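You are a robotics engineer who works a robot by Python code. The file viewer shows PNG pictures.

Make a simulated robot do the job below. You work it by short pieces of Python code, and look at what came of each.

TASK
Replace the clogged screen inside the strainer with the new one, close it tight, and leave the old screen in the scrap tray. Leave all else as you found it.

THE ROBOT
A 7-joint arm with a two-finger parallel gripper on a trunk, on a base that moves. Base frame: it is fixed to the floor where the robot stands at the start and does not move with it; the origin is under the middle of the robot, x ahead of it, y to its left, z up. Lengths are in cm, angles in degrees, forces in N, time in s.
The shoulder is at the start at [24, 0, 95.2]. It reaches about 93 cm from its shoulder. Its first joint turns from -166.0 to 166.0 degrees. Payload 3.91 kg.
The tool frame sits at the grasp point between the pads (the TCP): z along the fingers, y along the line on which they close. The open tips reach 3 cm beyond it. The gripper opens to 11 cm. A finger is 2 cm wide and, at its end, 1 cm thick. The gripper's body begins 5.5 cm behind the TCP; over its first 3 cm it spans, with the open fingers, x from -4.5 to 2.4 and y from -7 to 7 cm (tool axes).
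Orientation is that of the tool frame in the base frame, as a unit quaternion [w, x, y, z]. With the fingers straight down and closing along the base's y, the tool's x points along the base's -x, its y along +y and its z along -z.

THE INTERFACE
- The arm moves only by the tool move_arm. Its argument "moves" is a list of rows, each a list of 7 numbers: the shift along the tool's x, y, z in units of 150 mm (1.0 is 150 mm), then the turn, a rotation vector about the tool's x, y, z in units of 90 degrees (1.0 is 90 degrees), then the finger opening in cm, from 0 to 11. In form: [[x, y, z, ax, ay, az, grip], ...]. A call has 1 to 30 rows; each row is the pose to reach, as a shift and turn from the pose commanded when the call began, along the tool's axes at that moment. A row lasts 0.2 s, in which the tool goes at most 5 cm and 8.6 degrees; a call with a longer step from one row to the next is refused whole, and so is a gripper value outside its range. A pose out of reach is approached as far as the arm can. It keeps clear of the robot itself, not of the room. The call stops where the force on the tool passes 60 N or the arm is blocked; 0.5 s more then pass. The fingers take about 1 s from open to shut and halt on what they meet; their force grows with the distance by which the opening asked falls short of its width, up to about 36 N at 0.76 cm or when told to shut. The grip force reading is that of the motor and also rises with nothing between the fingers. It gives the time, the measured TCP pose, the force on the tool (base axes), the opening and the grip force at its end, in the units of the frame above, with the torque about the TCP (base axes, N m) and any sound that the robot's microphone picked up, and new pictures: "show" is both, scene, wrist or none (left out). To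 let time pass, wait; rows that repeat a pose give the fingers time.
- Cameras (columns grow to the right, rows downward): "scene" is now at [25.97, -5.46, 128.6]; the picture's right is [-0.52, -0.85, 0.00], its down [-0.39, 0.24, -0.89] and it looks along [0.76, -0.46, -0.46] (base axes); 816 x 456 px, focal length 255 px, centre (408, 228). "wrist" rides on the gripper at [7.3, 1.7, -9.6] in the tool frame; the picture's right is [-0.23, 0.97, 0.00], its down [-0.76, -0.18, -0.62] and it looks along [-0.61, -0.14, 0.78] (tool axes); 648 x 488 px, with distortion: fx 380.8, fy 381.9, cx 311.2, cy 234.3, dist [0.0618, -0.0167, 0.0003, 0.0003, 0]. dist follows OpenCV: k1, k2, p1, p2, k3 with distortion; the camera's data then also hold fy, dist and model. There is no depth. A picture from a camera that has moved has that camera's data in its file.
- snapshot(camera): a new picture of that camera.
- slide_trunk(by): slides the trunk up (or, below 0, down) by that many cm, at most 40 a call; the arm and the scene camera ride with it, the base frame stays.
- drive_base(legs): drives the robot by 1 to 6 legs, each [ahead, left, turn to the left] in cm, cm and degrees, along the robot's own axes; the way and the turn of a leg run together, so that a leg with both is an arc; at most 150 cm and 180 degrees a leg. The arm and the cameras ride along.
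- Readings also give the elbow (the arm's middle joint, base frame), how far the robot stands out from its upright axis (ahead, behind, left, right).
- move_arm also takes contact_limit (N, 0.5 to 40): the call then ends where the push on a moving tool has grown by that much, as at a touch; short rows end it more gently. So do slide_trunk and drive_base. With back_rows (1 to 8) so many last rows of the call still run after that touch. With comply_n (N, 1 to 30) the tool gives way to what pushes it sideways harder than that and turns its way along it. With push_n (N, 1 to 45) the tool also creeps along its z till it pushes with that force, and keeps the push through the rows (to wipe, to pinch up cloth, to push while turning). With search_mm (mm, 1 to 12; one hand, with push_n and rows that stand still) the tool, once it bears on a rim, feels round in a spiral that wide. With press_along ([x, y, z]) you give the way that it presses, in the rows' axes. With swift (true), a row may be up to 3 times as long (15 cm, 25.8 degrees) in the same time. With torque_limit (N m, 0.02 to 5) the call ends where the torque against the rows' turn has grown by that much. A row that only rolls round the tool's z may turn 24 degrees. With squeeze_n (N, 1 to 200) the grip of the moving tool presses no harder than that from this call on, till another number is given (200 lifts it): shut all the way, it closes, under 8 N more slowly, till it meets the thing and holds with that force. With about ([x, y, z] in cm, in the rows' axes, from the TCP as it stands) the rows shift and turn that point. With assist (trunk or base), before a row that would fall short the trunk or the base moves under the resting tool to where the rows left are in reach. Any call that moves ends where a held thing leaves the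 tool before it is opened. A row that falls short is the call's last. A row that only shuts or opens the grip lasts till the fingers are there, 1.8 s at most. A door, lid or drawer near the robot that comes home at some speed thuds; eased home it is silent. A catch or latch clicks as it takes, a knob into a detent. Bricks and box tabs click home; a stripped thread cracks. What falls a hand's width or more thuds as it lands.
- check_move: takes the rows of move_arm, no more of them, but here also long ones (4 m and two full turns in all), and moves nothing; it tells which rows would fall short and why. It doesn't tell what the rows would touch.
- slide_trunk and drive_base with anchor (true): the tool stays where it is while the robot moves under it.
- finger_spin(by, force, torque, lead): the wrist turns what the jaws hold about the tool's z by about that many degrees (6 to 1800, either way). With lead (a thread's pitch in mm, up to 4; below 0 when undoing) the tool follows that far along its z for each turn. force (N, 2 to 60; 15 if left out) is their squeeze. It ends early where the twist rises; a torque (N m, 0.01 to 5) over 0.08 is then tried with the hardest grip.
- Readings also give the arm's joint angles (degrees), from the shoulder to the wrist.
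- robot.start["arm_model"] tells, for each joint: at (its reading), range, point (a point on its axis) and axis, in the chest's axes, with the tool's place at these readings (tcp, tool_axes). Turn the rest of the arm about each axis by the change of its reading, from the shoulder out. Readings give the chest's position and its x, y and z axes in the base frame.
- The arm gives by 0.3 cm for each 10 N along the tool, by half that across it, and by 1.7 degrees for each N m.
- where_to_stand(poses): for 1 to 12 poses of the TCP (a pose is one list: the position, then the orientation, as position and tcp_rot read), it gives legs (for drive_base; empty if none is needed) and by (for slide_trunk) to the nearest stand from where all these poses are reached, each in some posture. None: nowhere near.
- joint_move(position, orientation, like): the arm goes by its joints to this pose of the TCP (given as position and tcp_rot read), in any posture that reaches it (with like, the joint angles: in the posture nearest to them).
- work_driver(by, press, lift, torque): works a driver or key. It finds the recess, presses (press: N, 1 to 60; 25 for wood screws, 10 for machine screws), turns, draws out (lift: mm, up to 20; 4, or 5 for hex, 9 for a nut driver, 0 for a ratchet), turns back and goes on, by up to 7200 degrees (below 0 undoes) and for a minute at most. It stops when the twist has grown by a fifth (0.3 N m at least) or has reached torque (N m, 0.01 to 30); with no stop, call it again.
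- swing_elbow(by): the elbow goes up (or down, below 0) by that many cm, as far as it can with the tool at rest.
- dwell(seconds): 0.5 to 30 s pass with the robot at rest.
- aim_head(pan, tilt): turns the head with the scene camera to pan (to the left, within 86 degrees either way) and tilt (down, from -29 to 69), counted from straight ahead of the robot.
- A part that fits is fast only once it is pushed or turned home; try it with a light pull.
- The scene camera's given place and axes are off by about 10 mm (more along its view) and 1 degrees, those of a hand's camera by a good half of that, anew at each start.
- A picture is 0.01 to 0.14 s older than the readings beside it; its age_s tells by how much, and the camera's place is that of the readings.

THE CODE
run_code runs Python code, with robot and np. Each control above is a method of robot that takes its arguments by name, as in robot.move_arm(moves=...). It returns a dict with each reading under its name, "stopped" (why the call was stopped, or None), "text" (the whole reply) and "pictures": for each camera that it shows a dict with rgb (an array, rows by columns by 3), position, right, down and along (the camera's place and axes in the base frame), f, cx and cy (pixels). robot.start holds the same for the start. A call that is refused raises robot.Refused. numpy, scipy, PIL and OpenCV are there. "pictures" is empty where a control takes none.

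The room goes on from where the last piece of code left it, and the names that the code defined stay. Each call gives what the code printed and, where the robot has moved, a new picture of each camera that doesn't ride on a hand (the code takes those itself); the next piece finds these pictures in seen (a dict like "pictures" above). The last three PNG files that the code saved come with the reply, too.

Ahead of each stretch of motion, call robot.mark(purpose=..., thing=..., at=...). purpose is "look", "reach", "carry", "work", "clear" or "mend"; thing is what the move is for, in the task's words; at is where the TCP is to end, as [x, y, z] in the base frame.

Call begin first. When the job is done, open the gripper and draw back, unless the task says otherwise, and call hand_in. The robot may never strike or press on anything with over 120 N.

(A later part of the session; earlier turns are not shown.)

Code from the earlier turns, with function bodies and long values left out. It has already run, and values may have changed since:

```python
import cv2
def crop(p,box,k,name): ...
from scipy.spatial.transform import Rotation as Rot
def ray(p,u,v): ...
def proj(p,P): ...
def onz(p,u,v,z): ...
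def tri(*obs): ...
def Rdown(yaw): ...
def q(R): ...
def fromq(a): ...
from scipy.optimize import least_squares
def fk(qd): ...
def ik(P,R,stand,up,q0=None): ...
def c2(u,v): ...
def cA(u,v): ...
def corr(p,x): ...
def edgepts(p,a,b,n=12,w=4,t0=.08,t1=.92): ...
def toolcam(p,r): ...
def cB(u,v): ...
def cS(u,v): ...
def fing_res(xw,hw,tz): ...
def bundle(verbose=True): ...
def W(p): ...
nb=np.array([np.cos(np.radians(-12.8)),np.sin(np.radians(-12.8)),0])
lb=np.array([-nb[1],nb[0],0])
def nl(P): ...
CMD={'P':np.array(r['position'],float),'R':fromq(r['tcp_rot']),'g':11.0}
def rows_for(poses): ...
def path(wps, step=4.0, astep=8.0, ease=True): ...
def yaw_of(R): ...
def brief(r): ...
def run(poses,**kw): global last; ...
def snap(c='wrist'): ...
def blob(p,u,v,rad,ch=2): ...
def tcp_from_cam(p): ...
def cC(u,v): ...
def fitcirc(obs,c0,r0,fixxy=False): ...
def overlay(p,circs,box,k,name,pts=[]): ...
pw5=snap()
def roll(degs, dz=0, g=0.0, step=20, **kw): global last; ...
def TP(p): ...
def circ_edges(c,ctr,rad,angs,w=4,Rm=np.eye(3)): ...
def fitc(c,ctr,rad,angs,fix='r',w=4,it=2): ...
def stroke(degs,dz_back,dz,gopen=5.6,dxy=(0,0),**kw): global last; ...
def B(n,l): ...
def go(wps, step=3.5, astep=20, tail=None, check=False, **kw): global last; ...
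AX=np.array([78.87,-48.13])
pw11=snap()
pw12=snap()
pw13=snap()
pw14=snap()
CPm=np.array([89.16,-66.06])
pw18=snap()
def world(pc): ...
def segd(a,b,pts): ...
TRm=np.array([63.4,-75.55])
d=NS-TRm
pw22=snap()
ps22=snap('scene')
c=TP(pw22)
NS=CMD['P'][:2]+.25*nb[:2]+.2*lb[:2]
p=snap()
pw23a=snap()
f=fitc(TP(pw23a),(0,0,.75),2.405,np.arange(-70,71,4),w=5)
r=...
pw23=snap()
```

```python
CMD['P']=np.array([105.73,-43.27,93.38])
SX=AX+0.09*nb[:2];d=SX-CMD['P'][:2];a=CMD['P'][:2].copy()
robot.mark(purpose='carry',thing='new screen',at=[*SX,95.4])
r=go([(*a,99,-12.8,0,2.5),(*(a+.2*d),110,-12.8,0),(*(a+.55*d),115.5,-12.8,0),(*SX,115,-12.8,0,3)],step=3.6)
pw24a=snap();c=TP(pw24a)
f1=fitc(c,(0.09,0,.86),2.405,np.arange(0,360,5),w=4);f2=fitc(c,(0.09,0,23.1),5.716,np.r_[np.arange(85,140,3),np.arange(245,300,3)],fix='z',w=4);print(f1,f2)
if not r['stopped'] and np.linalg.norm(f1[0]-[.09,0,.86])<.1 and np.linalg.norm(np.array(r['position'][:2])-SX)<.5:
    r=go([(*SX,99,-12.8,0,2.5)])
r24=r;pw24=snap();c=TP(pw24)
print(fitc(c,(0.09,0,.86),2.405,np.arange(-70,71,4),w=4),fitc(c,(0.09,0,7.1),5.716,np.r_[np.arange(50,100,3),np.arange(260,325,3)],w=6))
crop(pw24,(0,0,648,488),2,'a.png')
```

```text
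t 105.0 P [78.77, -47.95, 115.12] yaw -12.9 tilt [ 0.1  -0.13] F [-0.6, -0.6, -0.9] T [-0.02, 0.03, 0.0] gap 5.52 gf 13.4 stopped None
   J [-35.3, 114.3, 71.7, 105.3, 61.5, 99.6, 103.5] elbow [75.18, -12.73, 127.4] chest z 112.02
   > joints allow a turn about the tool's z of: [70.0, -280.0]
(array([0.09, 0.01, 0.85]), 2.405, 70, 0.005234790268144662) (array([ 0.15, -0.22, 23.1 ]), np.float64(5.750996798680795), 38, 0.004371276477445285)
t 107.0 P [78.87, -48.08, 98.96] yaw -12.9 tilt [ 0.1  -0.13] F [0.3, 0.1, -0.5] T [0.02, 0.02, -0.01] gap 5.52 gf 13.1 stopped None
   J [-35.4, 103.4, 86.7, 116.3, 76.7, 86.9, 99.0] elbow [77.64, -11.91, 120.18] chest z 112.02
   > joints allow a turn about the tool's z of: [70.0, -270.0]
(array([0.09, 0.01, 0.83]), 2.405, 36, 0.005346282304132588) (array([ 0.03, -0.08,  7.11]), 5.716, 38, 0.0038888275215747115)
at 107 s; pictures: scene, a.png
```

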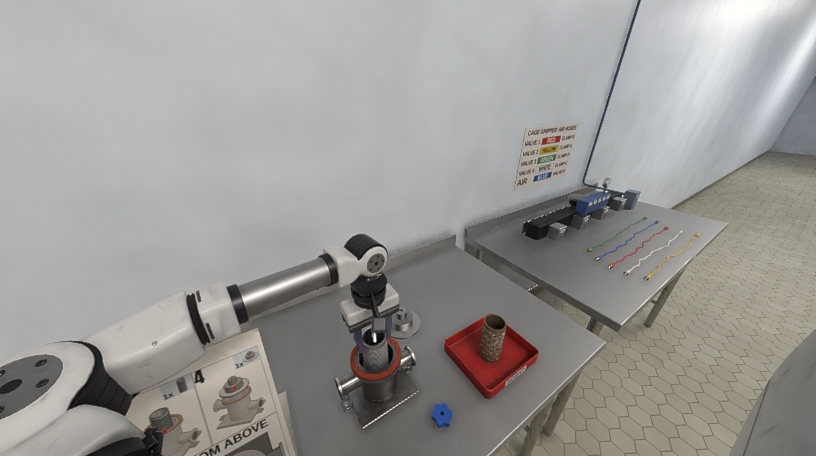

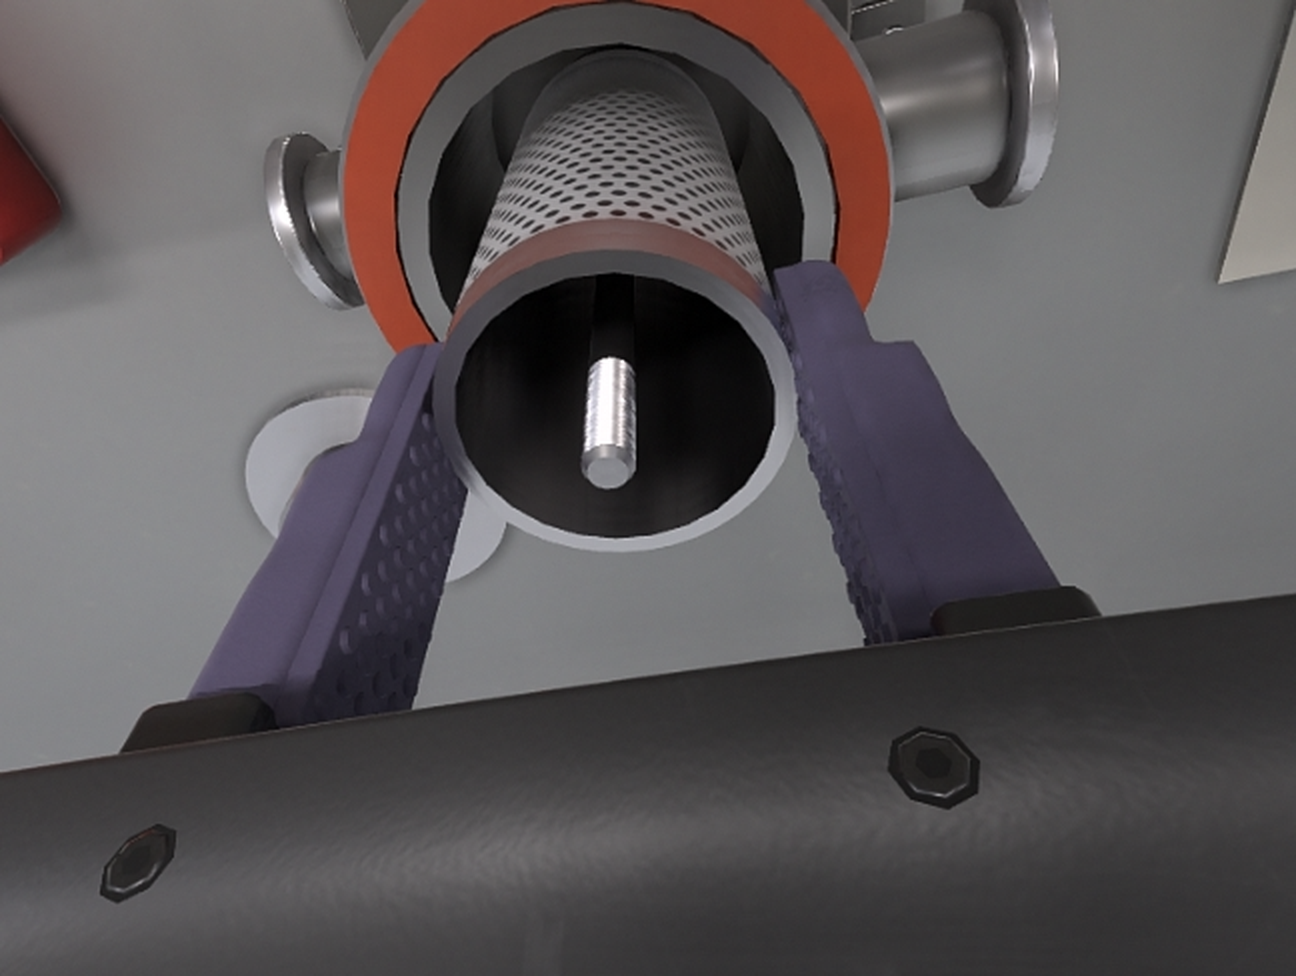

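```python
CMD['P']=CMD['P']+0.06*lb
r=go([(*SX,96.3,-12.8,0,.5),(*SX,94.95,-12.8,0,.17)],contact_limit=7)
r25=r;pw25=snap();c=TP(pw25)
f1=fitc(c,(0.09,0,.84),2.405,np.arange(-70,71,4),w=5);f2=fitc(c,(0.05,0,3.5),5.716,np.r_[np.arange(-70,-20,3),np.arange(30,75,3)],w=6);print(f1,f2,f2[0]-f1[0])
crop(pw25,(0,0,648,488),2,'a.png')
```

```text
t 110.4 P [78.9, -48.05, 95.42] yaw -12.9 tilt [ 0.1  -0.13] F [0.9, -0.4, 0.8] T [0.02, -0.03, 0.01] gap 5.52 gf 13.2 stopped stopped in row 15: the force on the tool changed by as much as was asked; the commanded pose now lies on the row's line, as far along as the tool got
   J [-34.9, 101.1, 90.8, 117.0, 80.7, 84.2, 98.4] elbow [78.24, -11.81, 118.8] chest z 112.01
   > joints allow a turn about the tool's z of: [70.0, -270.0]
   > stopped in row 15: the force on the tool changed by as much as was asked; the commanded pose now lies on the row's line, as far along as the tool got
(array([0.09, 0.01, 0.83]), 2.405, 36, 0.0051206369576921595) (array([ 0.12, -0.07,  3.47]), 5.716, 27, 0.003846032709856395) [ 0.04 -0.08  2.64]
at 110 s; pictures: scene, a.png
```

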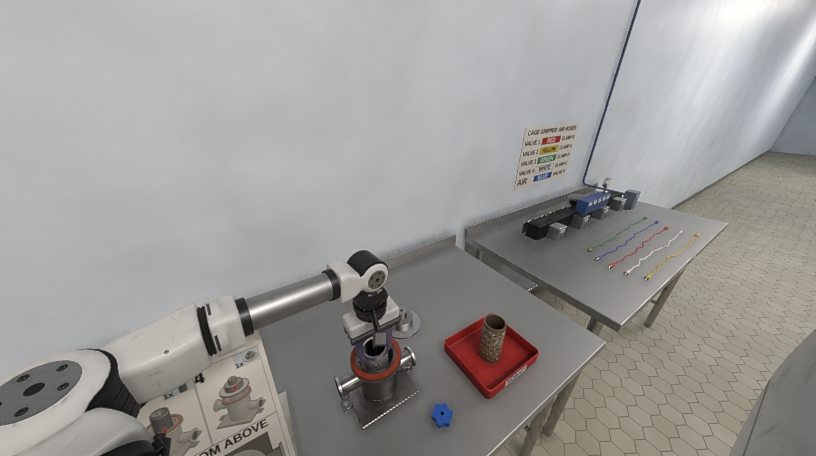

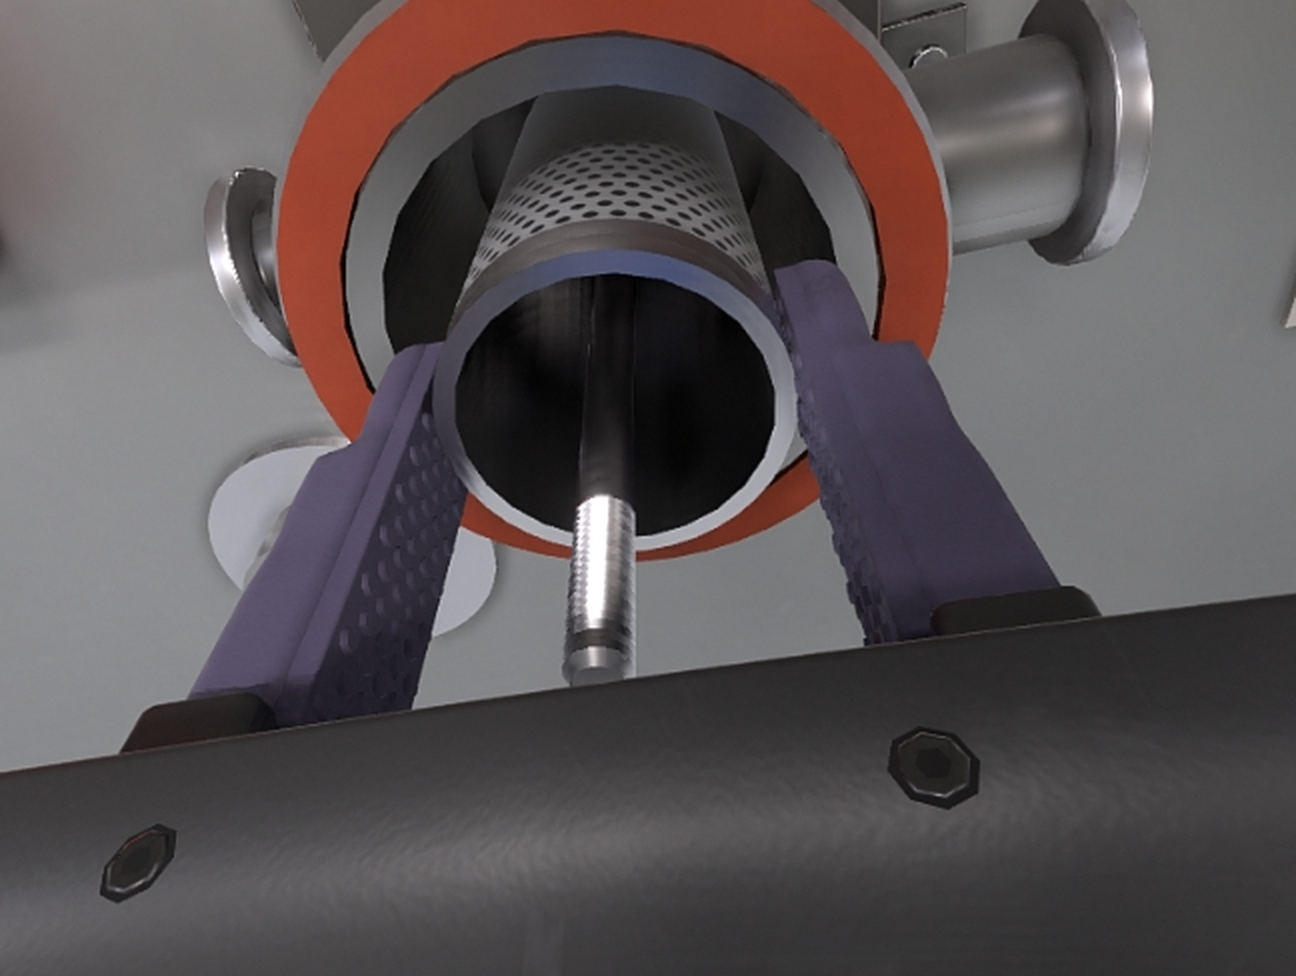

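```python
a=np.array([78.95,-48.08]);CMD['P']=np.r_[a,95.42];CMD['yaw']=-12.8
robot.mark(purpose='clear',thing='new screen',at=[*a,104])
r=go([(*a,95.42,-12.8,6.8),(*a,104,-12.8,6.8,3)],squeeze_n=200)
pw26=snap();c=TP(pw26)
f1=fitc(c,(0.09,0,9.4),2.405,np.arange(-150,151,4),w=3);f2=fitc(c,(0.09,-.05,12.05),5.716,np.arange(50,311,4),w=4);print(f1,f2,f2[0]-f1[0])
CPg=CPm-0.08*nb[:2]
robot.mark(purpose='reach',thing='strainer cover',at=[*CPg,86.75])
d=CPg-a
r=go([(*(a+.45*d),104,-12.8,5.4),(*(a+.85*d),99,-12.8,5.4),(*CPg,91.5,-12.8,5.4,3)],step=3.8)
pw27=snap();f=fitc(TP(pw27),(0,0,8.0),3.53,np.arange(-100,101,4),w=6);print(f,fitc(TP(pw27),f[0]-[0,0,2.35],1.66,np.arange(0,360,6)))
crop(pw26,(0,0,648,488),2,'a.png');crop(pw27,(0,0,648,488),2,'b.png')
```

```text
t 112.1 P [78.72, -47.82, 103.74] yaw -12.9 tilt [ 0.1  -0.13] F [-0.1, 0.2, 0.1] T [-0.01, -0.01, 0.02] gap 6.81 gf 0.0 stopped None
   J [-35.9, 106.6, 81.4, 114.3, 71.6, 90.6, 100.2] elbow [77.08, -11.74, 123.14] chest z 112.02
   > joints allow a turn about the tool's z of: [70.0, -280.0]
(array([-0.  , -0.17,  9.21]), 2.405, 75, 0.005271428767107622) (array([ 0.06, -0.24, 11.9 ]), 5.716, 63, 0.0059800604038962035) [ 0.06 -0.07  2.69]
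t 114.5 P [89.12, -66.07, 91.35] yaw -12.9 tilt [ 0.11 -0.01] F [0.2, 0.1, 0.3] T [0.02, -0.03, -0.03] gap 5.46 gf 0.1 stopped None
   J [-3.3, 94.9, 97.2, 70.3, 83.1, 84.8, 113.5] elbow [78.94, -31.42, 114.37] chest z 112.02
   > joints allow a turn about the tool's z of: [50.0, -290.0]
(array([0.08, 0.08, 7.91]), 3.53, 37, 0.0028385031967728125) (array([0.08, 0.08, 5.55]), 1.66, 56, 0.0035090292744743845)
at 114 s; pictures: scene, a.png, b.png
```

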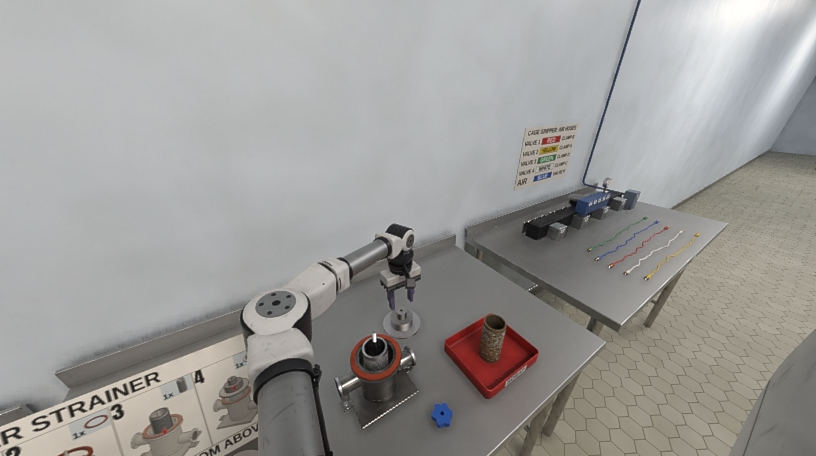

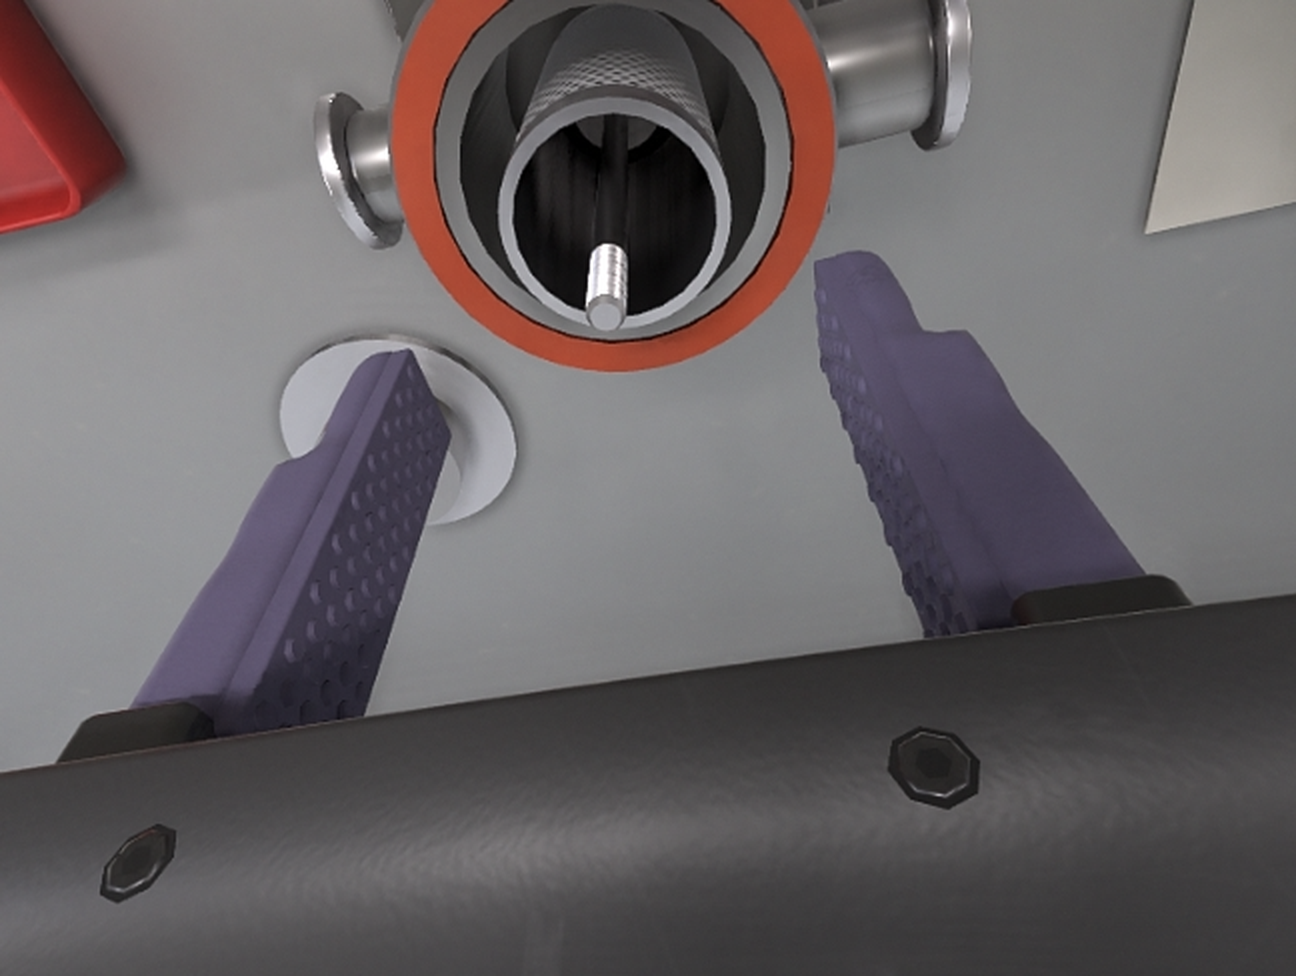

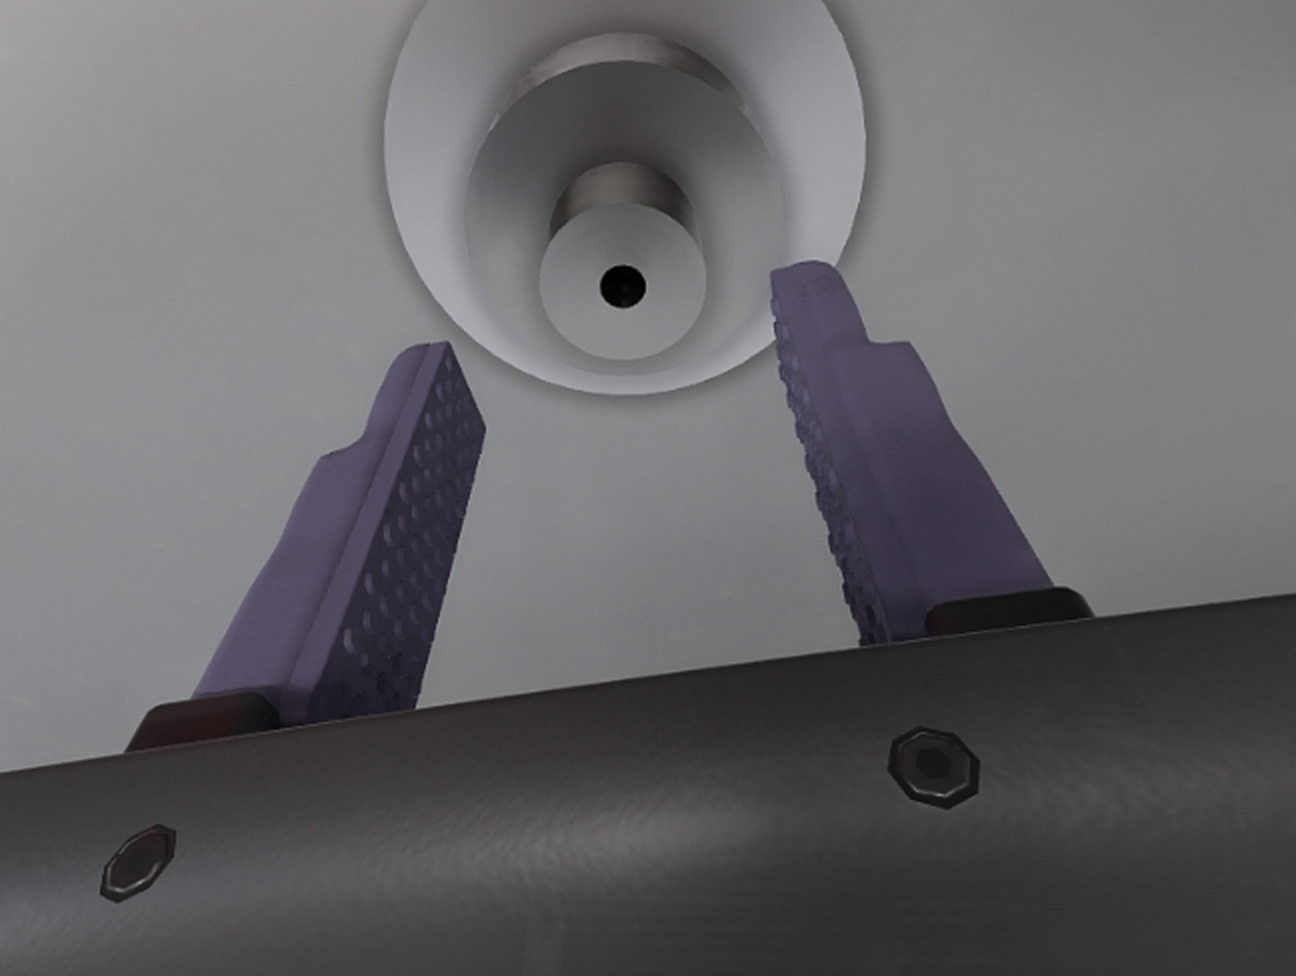

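```python
b=CPg-0.05*nb[:2]+0.06*lb[:2]
r=go([(*b,86.95,-12.8,4.6)],step=2,tail=0.0)
pw28=snap();c=TP(pw28);f1=fitc(c,(0,0,3.3),3.53,np.arange(-50,51,3),w=6);f2=fitc(c,(0,0,.95),1.66,np.arange(0,360,6),w=6);print(f1,f2)
if not r['stopped'] and 3.2<r['finger_gap']<3.5:
    CX=AX+f2[0][0]*nb[:2]-0.08*lb[:2];d=CX-b
    robot.mark(purpose='carry',thing='strainer cover',at=[*CX,98.7])
    r=go([(*b,96,-12.8,0,3),(*(b+.15*d),104,-12.8,0),(*(b+.5*d),109.3,-12.8,0),(*CX,109,-12.8,0,2.6),(*CX,108.5,-12.8,0),(*CX,104.4,-12.8,0,1.2)],step=3.5)
r29=r;pw29=snap();c=TP(pw29);print(fitc(c,(0,0,3.3),3.53,np.arange(-50,51,3),w=6),fitc(c,(0,0,.95),1.66,np.arange(0,360,6),w=6),tcp_from_cam(pw29)[0])
crop(pw29,(0,0,648,488),2,'a.png')
```

```text
t 116.5 P [89.07, -66.04, 86.75] yaw -12.9 tilt [ 0.11 -0.01] F [-0.6, 0.3, 0.0] T [-0.24, -0.08, -0.01] gap 3.37 gf 36.2 stopped None
   J [-3.0, 91.5, 99.5, 69.9, 85.5, 81.5, 113.5] elbow [78.65, -31.58, 112.44] chest z 112.02
   > joints allow a turn about the tool's z of: [50.0, -290.0]
(array([0.03, 0.  , 3.38]), 3.53, 32, 0.0023706702557069192) (array([0.02, 0.  , 1.05]), 1.66, 57, 0.004915401371081929)
t 120.8 P [78.99, -48.16, 104.3] yaw -12.9 tilt [ 0.11 -0.01] F [-0.2, -0.3, -6.7] T [0.0, 0.04, 0.01] gap 3.37 gf 36.0 stopped None
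   J [-35.4, 106.7, 80.9, 113.6, 71.3, 91.3, 100.2] elbow [77.13, -11.97, 122.85] chest z 111.99
   > joints allow a turn about the tool's z of: [70.0, -280.0]
(array([0.03, 0.01, 3.37]), 3.53, 29, 0.002710257430269536) (array([0.02, 0.01, 1.05]), 1.66, 53, 0.004769332621438638) [ 78.85 -48.29 104.33]
at 121 s; pictures: scene, a.png
```

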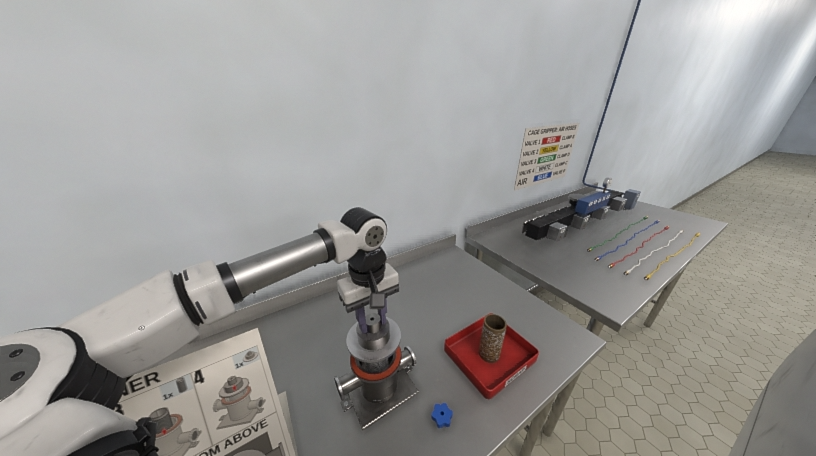

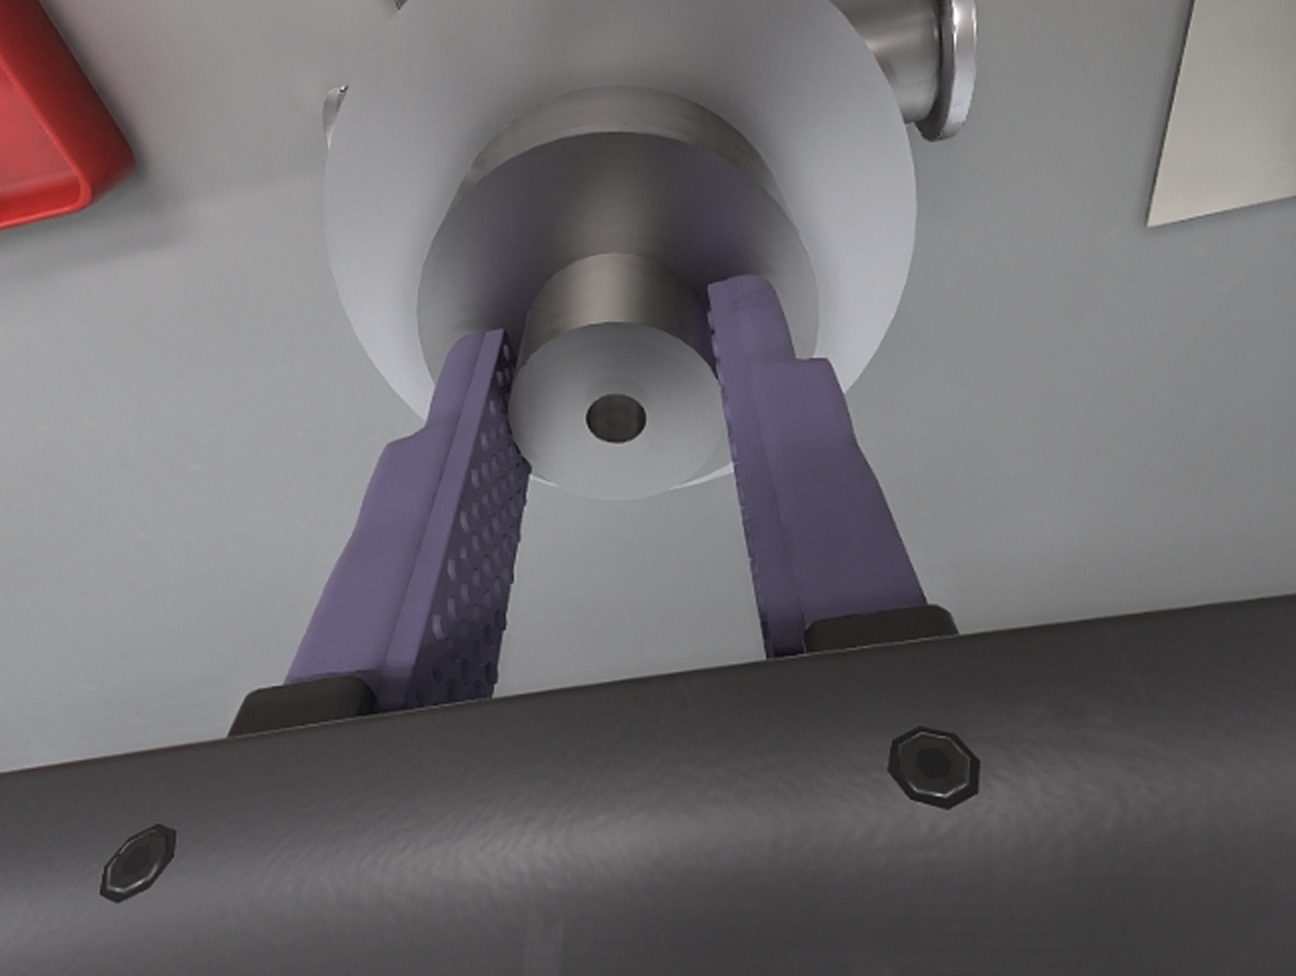

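```python
def match(pa,pb,uv,h=9,s=12):
    k=6;u,v=int(uv[0]),int(uv[1])
    A=cv2.resize(pa['rgb'][v-h:v+h+1,u-h:u+h+1].astype(np.float32),None,fx=k,fy=k,interpolation=cv2.INTER_CUBIC)
    Bm=cv2.resize(pb['rgb'][v-h-s:v+h+s+1,u-h-s:u+h+s+1].astype(np.float32),None,fx=k,fy=k,interpolation=cv2.INTER_CUBIC)
    m=cv2.matchTemplate(Bm,A,cv2.TM_CCOEFF_NORMED);_,sc,_,l=cv2.minMaxLoc(m)
    return (u,v),(u+l[0]/k-s,v+l[1]/k-s),sc
def register(pa,pb,zt,feats,rod):
    X=[];U=[]
    for uv,z in feats:
        a,b,sc=match(pa,pb,uv);X.append(onz(TP(pa),*a,zt-z));U.append(b)
    X=np.array(X);U=np.array(U)
    T=lambda x,P:Rot.from_euler('z',x[3],degrees=True).apply(P)+x[:3]
    s=least_squares(lambda x:(proj(TP(pb),T(x,X))-U).ravel(),np.zeros(4));return s.x,s.fun,T(s.x,np.array(rod))
print(register(pw18,pw29,103.7,[((472,68),87.5),((579,113),80),((40,102),83.3),((60,80),80.3)],(0.07,-.1,4.3)))
print(register(pw26,pw29,103.8,[((469,68),87.5),((575,113),80),((38,102),83.3),((58,80),80.3)],(0.07,-.25,4.4)))
print(register(pw13,pw29,103.6,[((477,72),87.5),((582,117),80),((44,107),83.3),((64,87),80.3)],(-.19,.11,4.2)))
```

```text
(array([ 0.09,  0.05,  0.47, -0.09]), array([-0.27,  0.45,  0.34, -0.34, -0.08, -0.09,  0.12, -0.18]), array([ 0.16, -0.05,  4.77]))
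(array([ 0.09,  0.24,  0.39, -0.03]), array([-0.05,  0.24,  0.08, -0.22, -0.09, -0.15,  0.09,  0.05]), array([ 0.16, -0.01,  4.79]))
(array([ 0.4 , -0.2 ,  0.69, -0.02]), array([-0.29,  0.07,  0.32,  0.04, -0.13, -0.15,  0.22,  0.03]), array([ 0.21, -0.09,  4.89]))
at 121 s; pictures: none, as the robot has not moved
```

```python
CX2=CX-0.13*nb[:2]-0.04*lb[:2]
r=go([(*CX2,104.0,-12.8,0,.45),(*CX2,102.6,-12.8,0,.25),(*CX2,99.6,-12.8,0,.5),(*CX2,98.3,-12.8,0,.2)],contact_limit=12)
r30=r;pw30=snap();c=TP(pw30);print(fitc(c,(0,0,3.3),3.53,np.arange(-50,51,3),w=6),fitc(c,(0,0,.95),1.66,np.arange(0,360,6),w=6),tcp_from_cam(pw30)[0])
try: print(register(pw14,pw30,98.65,[((505,100),87.5),((617,140),80),((148,74),87.5),((22,108),80.3)],(0.05,0.01,0.91)))
except Exception as e: print(e)
crop(pw30,(0,0,648,488),2,'a.png')
```

```text
t 125.6 P [78.72, -48.21, 98.8] yaw -12.9 tilt [ 0.11 -0.01] F [-0.8, 0.8, -6.0] T [-0.02, -0.03, 0.0] gap 3.37 gf 35.8 stopped stopped in row 20: the force on the tool changed by as much as was asked; the commanded pose now lies on the row's line, as far along as the tool got
   J [-35.0, 103.1, 86.7, 116.2, 77.1, 87.1, 98.7] elbow [78.13, -11.86, 120.48] chest z 111.98
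   > joints allow a turn about the tool's z of: [70.0, -270.0]
   > stopped in row 20: the force on the tool changed by as much as was asked; the commanded pose now lies on the row's line, as far along as the tool got
(array([0.04, 0.01, 3.35]), 3.53, 27, 0.002805373335488248) (array([0.03, 0.01, 1.04]), 1.66, 47, 0.0056732458652513085) [ 78.71 -48.23  98.65]
(array([0.02, 0.05, 0.13, 0.03]), array([-0.49, -0.18,  0.54,  0.39,  0.  ,  0.05,  0.14, -0.2 ]), array([0.07, 0.06, 1.04]))
at 126 s; pictures: scene, a.png
```

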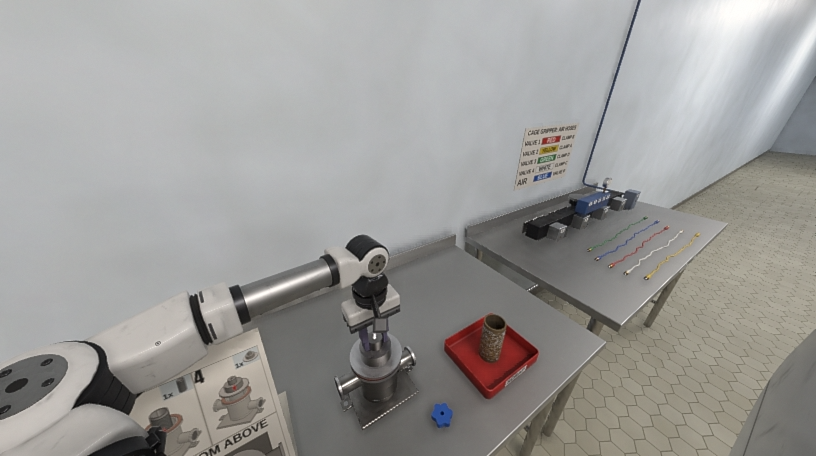

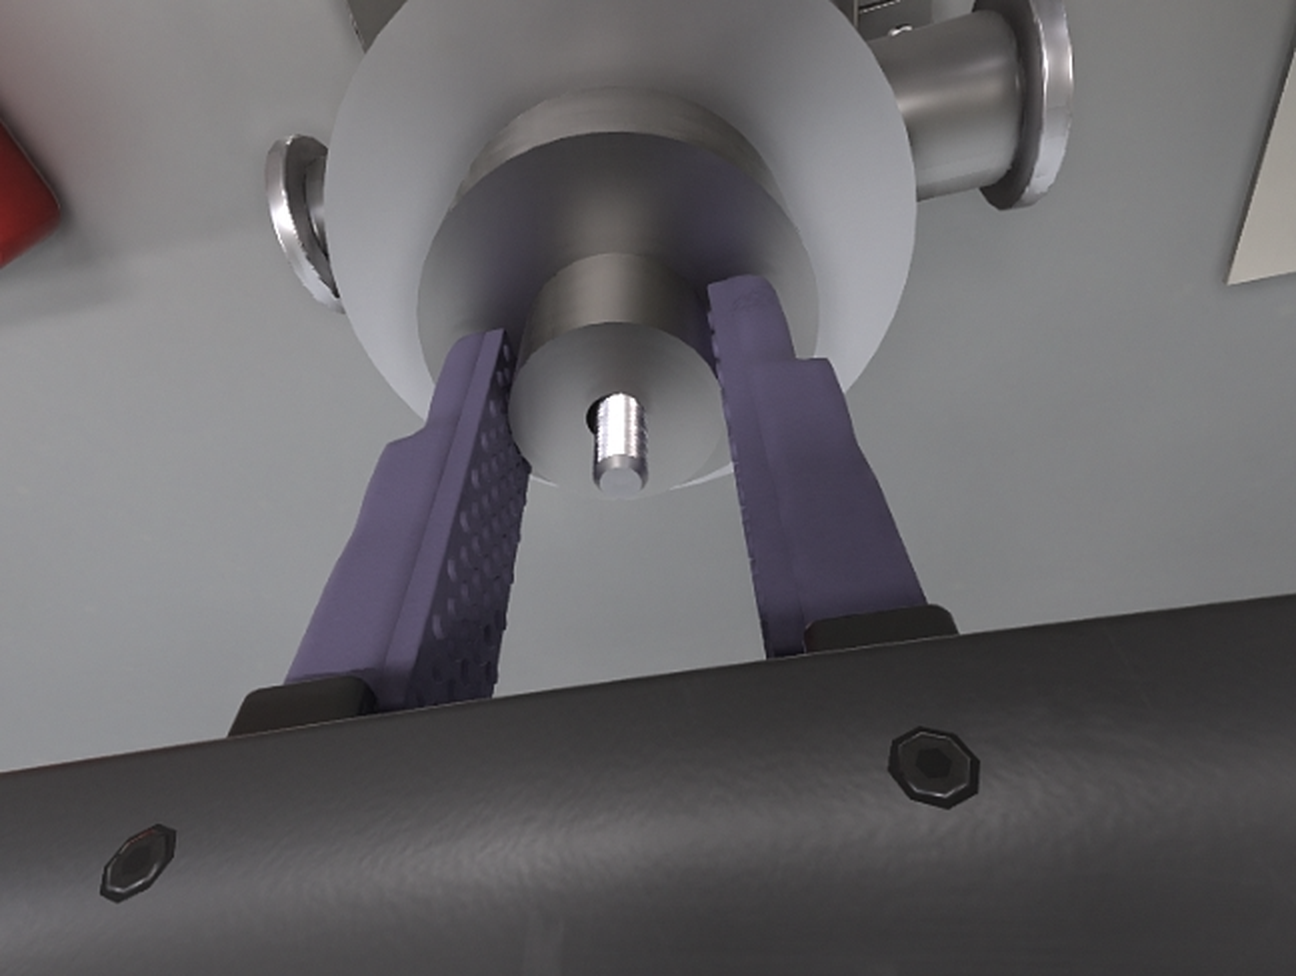

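```python
a=np.array([78.8,-48.2]);CMD['P']=np.r_[a,98.85];CMD['yaw']=-12.8
a2=a+0.05*lb[:2]
robot.mark(purpose='clear',thing='strainer cover',at=[*a2,104])
r=go([(*a2,98.7,-12.8,0),(*a2,98.7,-12.8,5.8),(*a2,104,-12.8,5.8,2.7)])
pw31=snap();c=TP(pw31);f=fitc(c,(0,0,8.45),3.53,np.arange(-100,101,4),w=6);print(f)
kk=onz(TP(pw12),*blob(pw12,*c2(622,289),15)[0],88.5-82.5);print(kk)
KG=np.array([62.7,-53.27]);d=KG-a2
robot.mark(purpose='reach',thing='strainer knob',at=[*KG,83.4])
r=go([(*(a2+.45*d),104,-12.8,5.8),(*(a2+.85*d),98,-12.8,5.8),(*KG,91,-12.8,5.8),(*KG,87.5,-12.8,5.8,2.4)],step=3.8);r32=r
pw32=snap();bb=blob(pw32,*(proj(TP(pw32),(0,0,5))[0]),19);print(bb,onz(TP(pw32),*bb[0],r['position'][2]-82.5),tcp_from_cam(pw32)[0])
print('ref in grip',onz(TP(pw11),307.46,213.08,.9),onz(TP(pw5),307.62,215.57,.77))
crop(pw31,(0,0,648,488),2,'a.png');crop(pw32,(0,0,648,488),2,'b.png')
```

```text
t 127.5 P [78.84, -48.24, 103.93] yaw -12.9 tilt [ 0.11 -0.01] F [0.1, -0.6, 0.7] T [-0.01, 0.0, -0.02] gap 5.78 gf 0.2 stopped None
   J [-35.4, 106.3, 81.3, 114.2, 71.8, 91.0, 99.8] elbow [77.16, -12.38, 122.67] chest z 112.0
   > joints allow a turn about the tool's z of: [70.0, -280.0]
(array([-0.07, -0.04,  8.41]), 3.53, 37, 0.0030738551138340675)
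[-0.17  0.    6.  ]
t 130.1 P [62.63, -53.43, 87.41] yaw -12.9 tilt [ 0.11 -0.01] F [-0.9, -0.2, -0.2] T [-0.01, 0.0, 0.02] gap 5.78 gf 0.0 stopped None
   J [-16.7, 100.0, 101.9, 130.3, 90.0, 74.6, 67.4] elbow [79.91, -23.0, 117.51] chest z 112.0
   > joints allow a turn about the tool's z of: [100.0, -240.0]
((312.2153072357178, 153.07479667663574), array([20.38, 22.16])) [-0.05  0.11  4.91] [ 62.8  -53.54  87.33]
ref in grip [-0.02 -0.01  0.9 ] [-0.02 -0.    0.77]
at 130 s; pictures: scene, a.png, b.png
```

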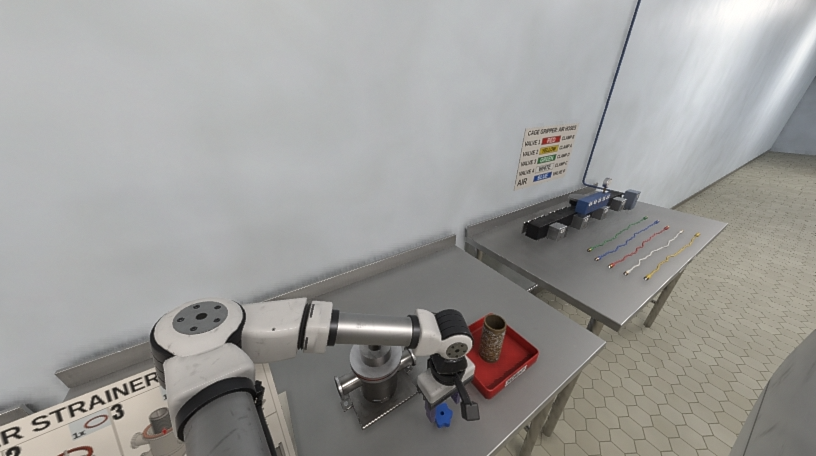

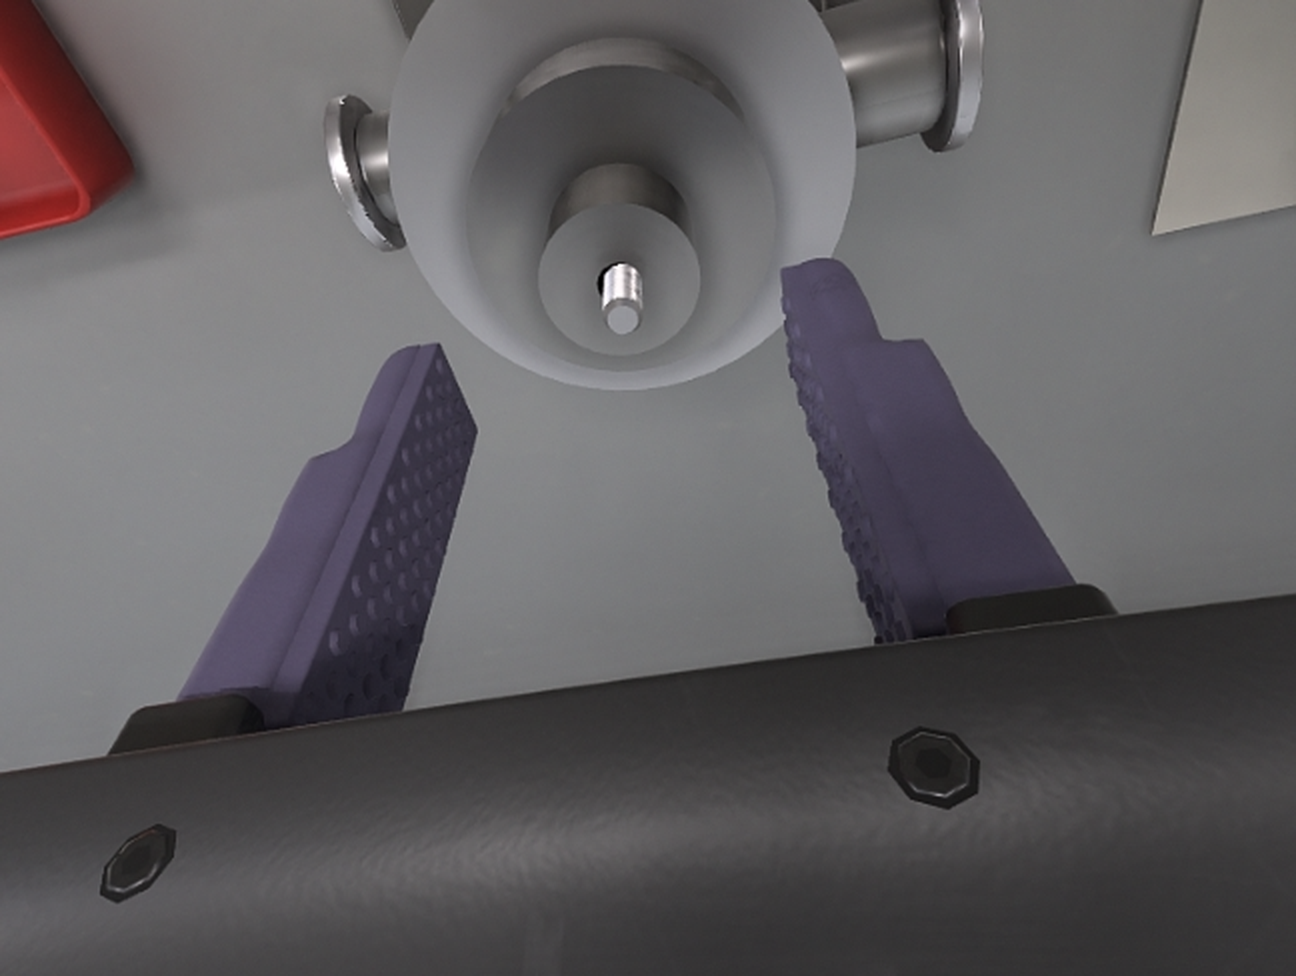

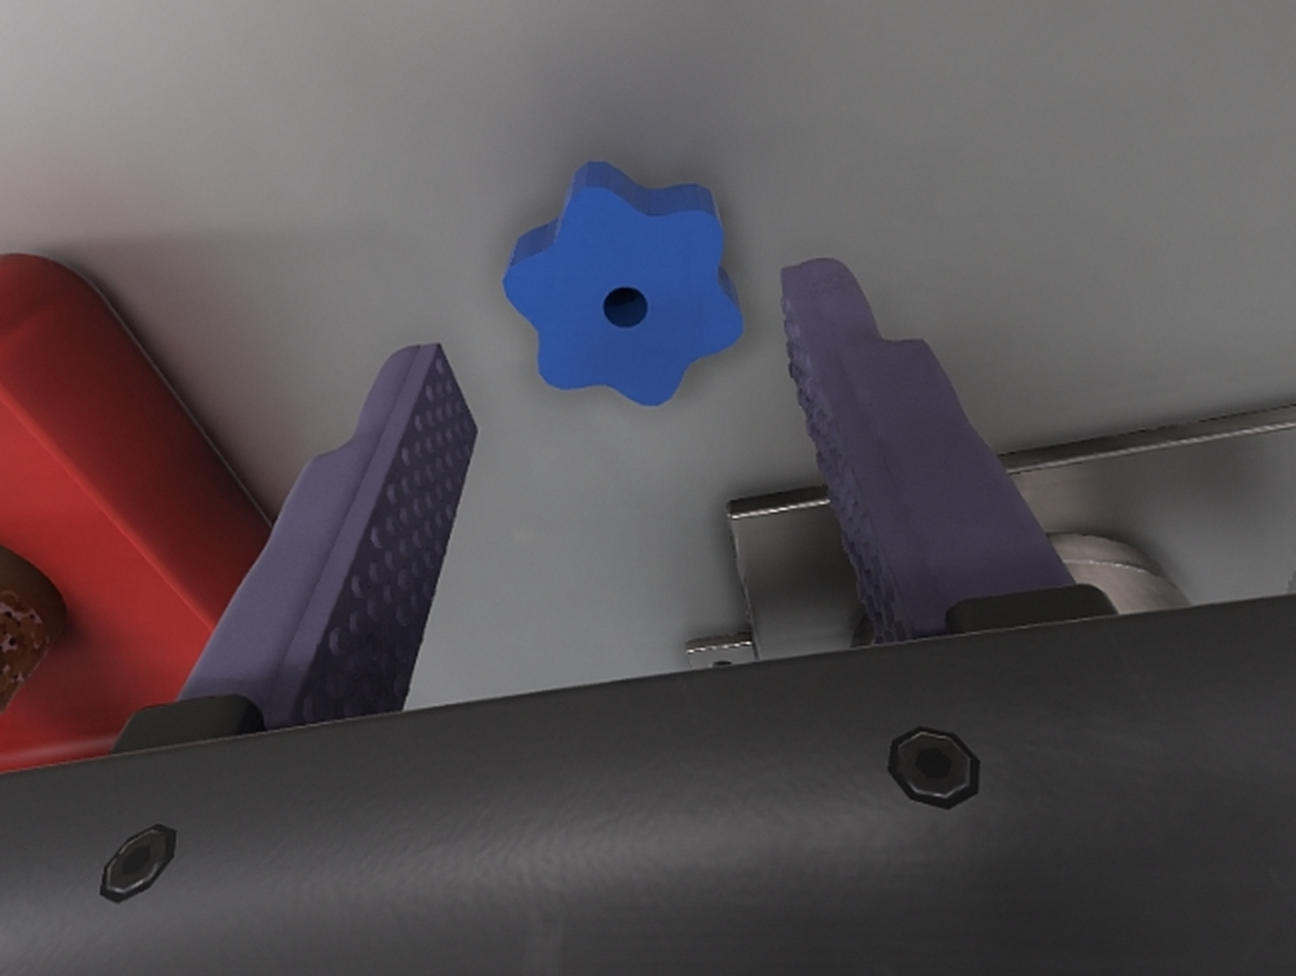

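```python
b=KG+0.04*nb[:2]+0.08*lb[:2]
r=go([(*b,83.55,-12.8,5.4)],step=2,tail=0.0)
pw33=snap();bb=blob(pw33,*c2(616,428),19);print(bb)
if not r['stopped'] and 4.2<r['finger_gap']<4.5:
    robot.mark(purpose='carry',thing='strainer knob',at=[*AX,101.7])
    d=AX-b
    r=go([(*b,87,-12.8,0,2),(*b,96,15,0),(*(b+.3*d),104.5,90,0),(*AX,105.2,229.3,0)],astep=18,step=3,swift=True)
r34=r;pw34=snap();c=TP(pw34);print(blob(pw34,*c2(616,428),19),fitc(c,(0,0,9.6),3.53,np.arange(-100,101,4),w=6),tcp_from_cam(pw34)[0])
crop(pw33,(0,0,648,488),2,'a.png');crop(pw34,(0,0,648,488),2,'b.png');crop(pw34,(260,80,360,160),10,'c.png')
```

```text
t 132.2 P [62.79, -53.27, 83.34] yaw -12.9 tilt [ 0.11 -0.01] F [0.0, -0.2, -0.2] T [-0.01, 0.0, -0.03] gap 4.32 gf 35.6 stopped None
   J [-15.5, 97.1, 107.6, 129.2, 95.9, 72.0, 66.4] elbow [80.07, -23.76, 115.13] chest z 112.0
   > joints allow a turn about the tool's z of: [100.0, -240.0]
((307.3712406158447, 214.60435676574707), array([22.48, 27.85]))
t 136.6 P [78.76, -48.03, 105.0] yaw -131.0 tilt [-0.06 -0.15] F [-0.3, -0.4, -0.2] T [0.01, 0.03, 0.0] gap 4.32 gf 36.4 stopped None
   J [-36.0, 110.5, 82.2, 113.2, 68.2, 88.7, -140.4] elbow [76.22, -12.18, 125.02] chest z 111.83
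   > joints allow a turn about the tool's z of: [310.0, -30.0]
((307.34622955322266, 214.537935256958), array([22.53, 27.97])) (array([0.16, 0.09, 9.59]), 3.53, 46, 0.0025317693439710354) [ 78.76 -47.95 104.99]
at 137 s; pictures: scene, a.png, b.png, c.png
```

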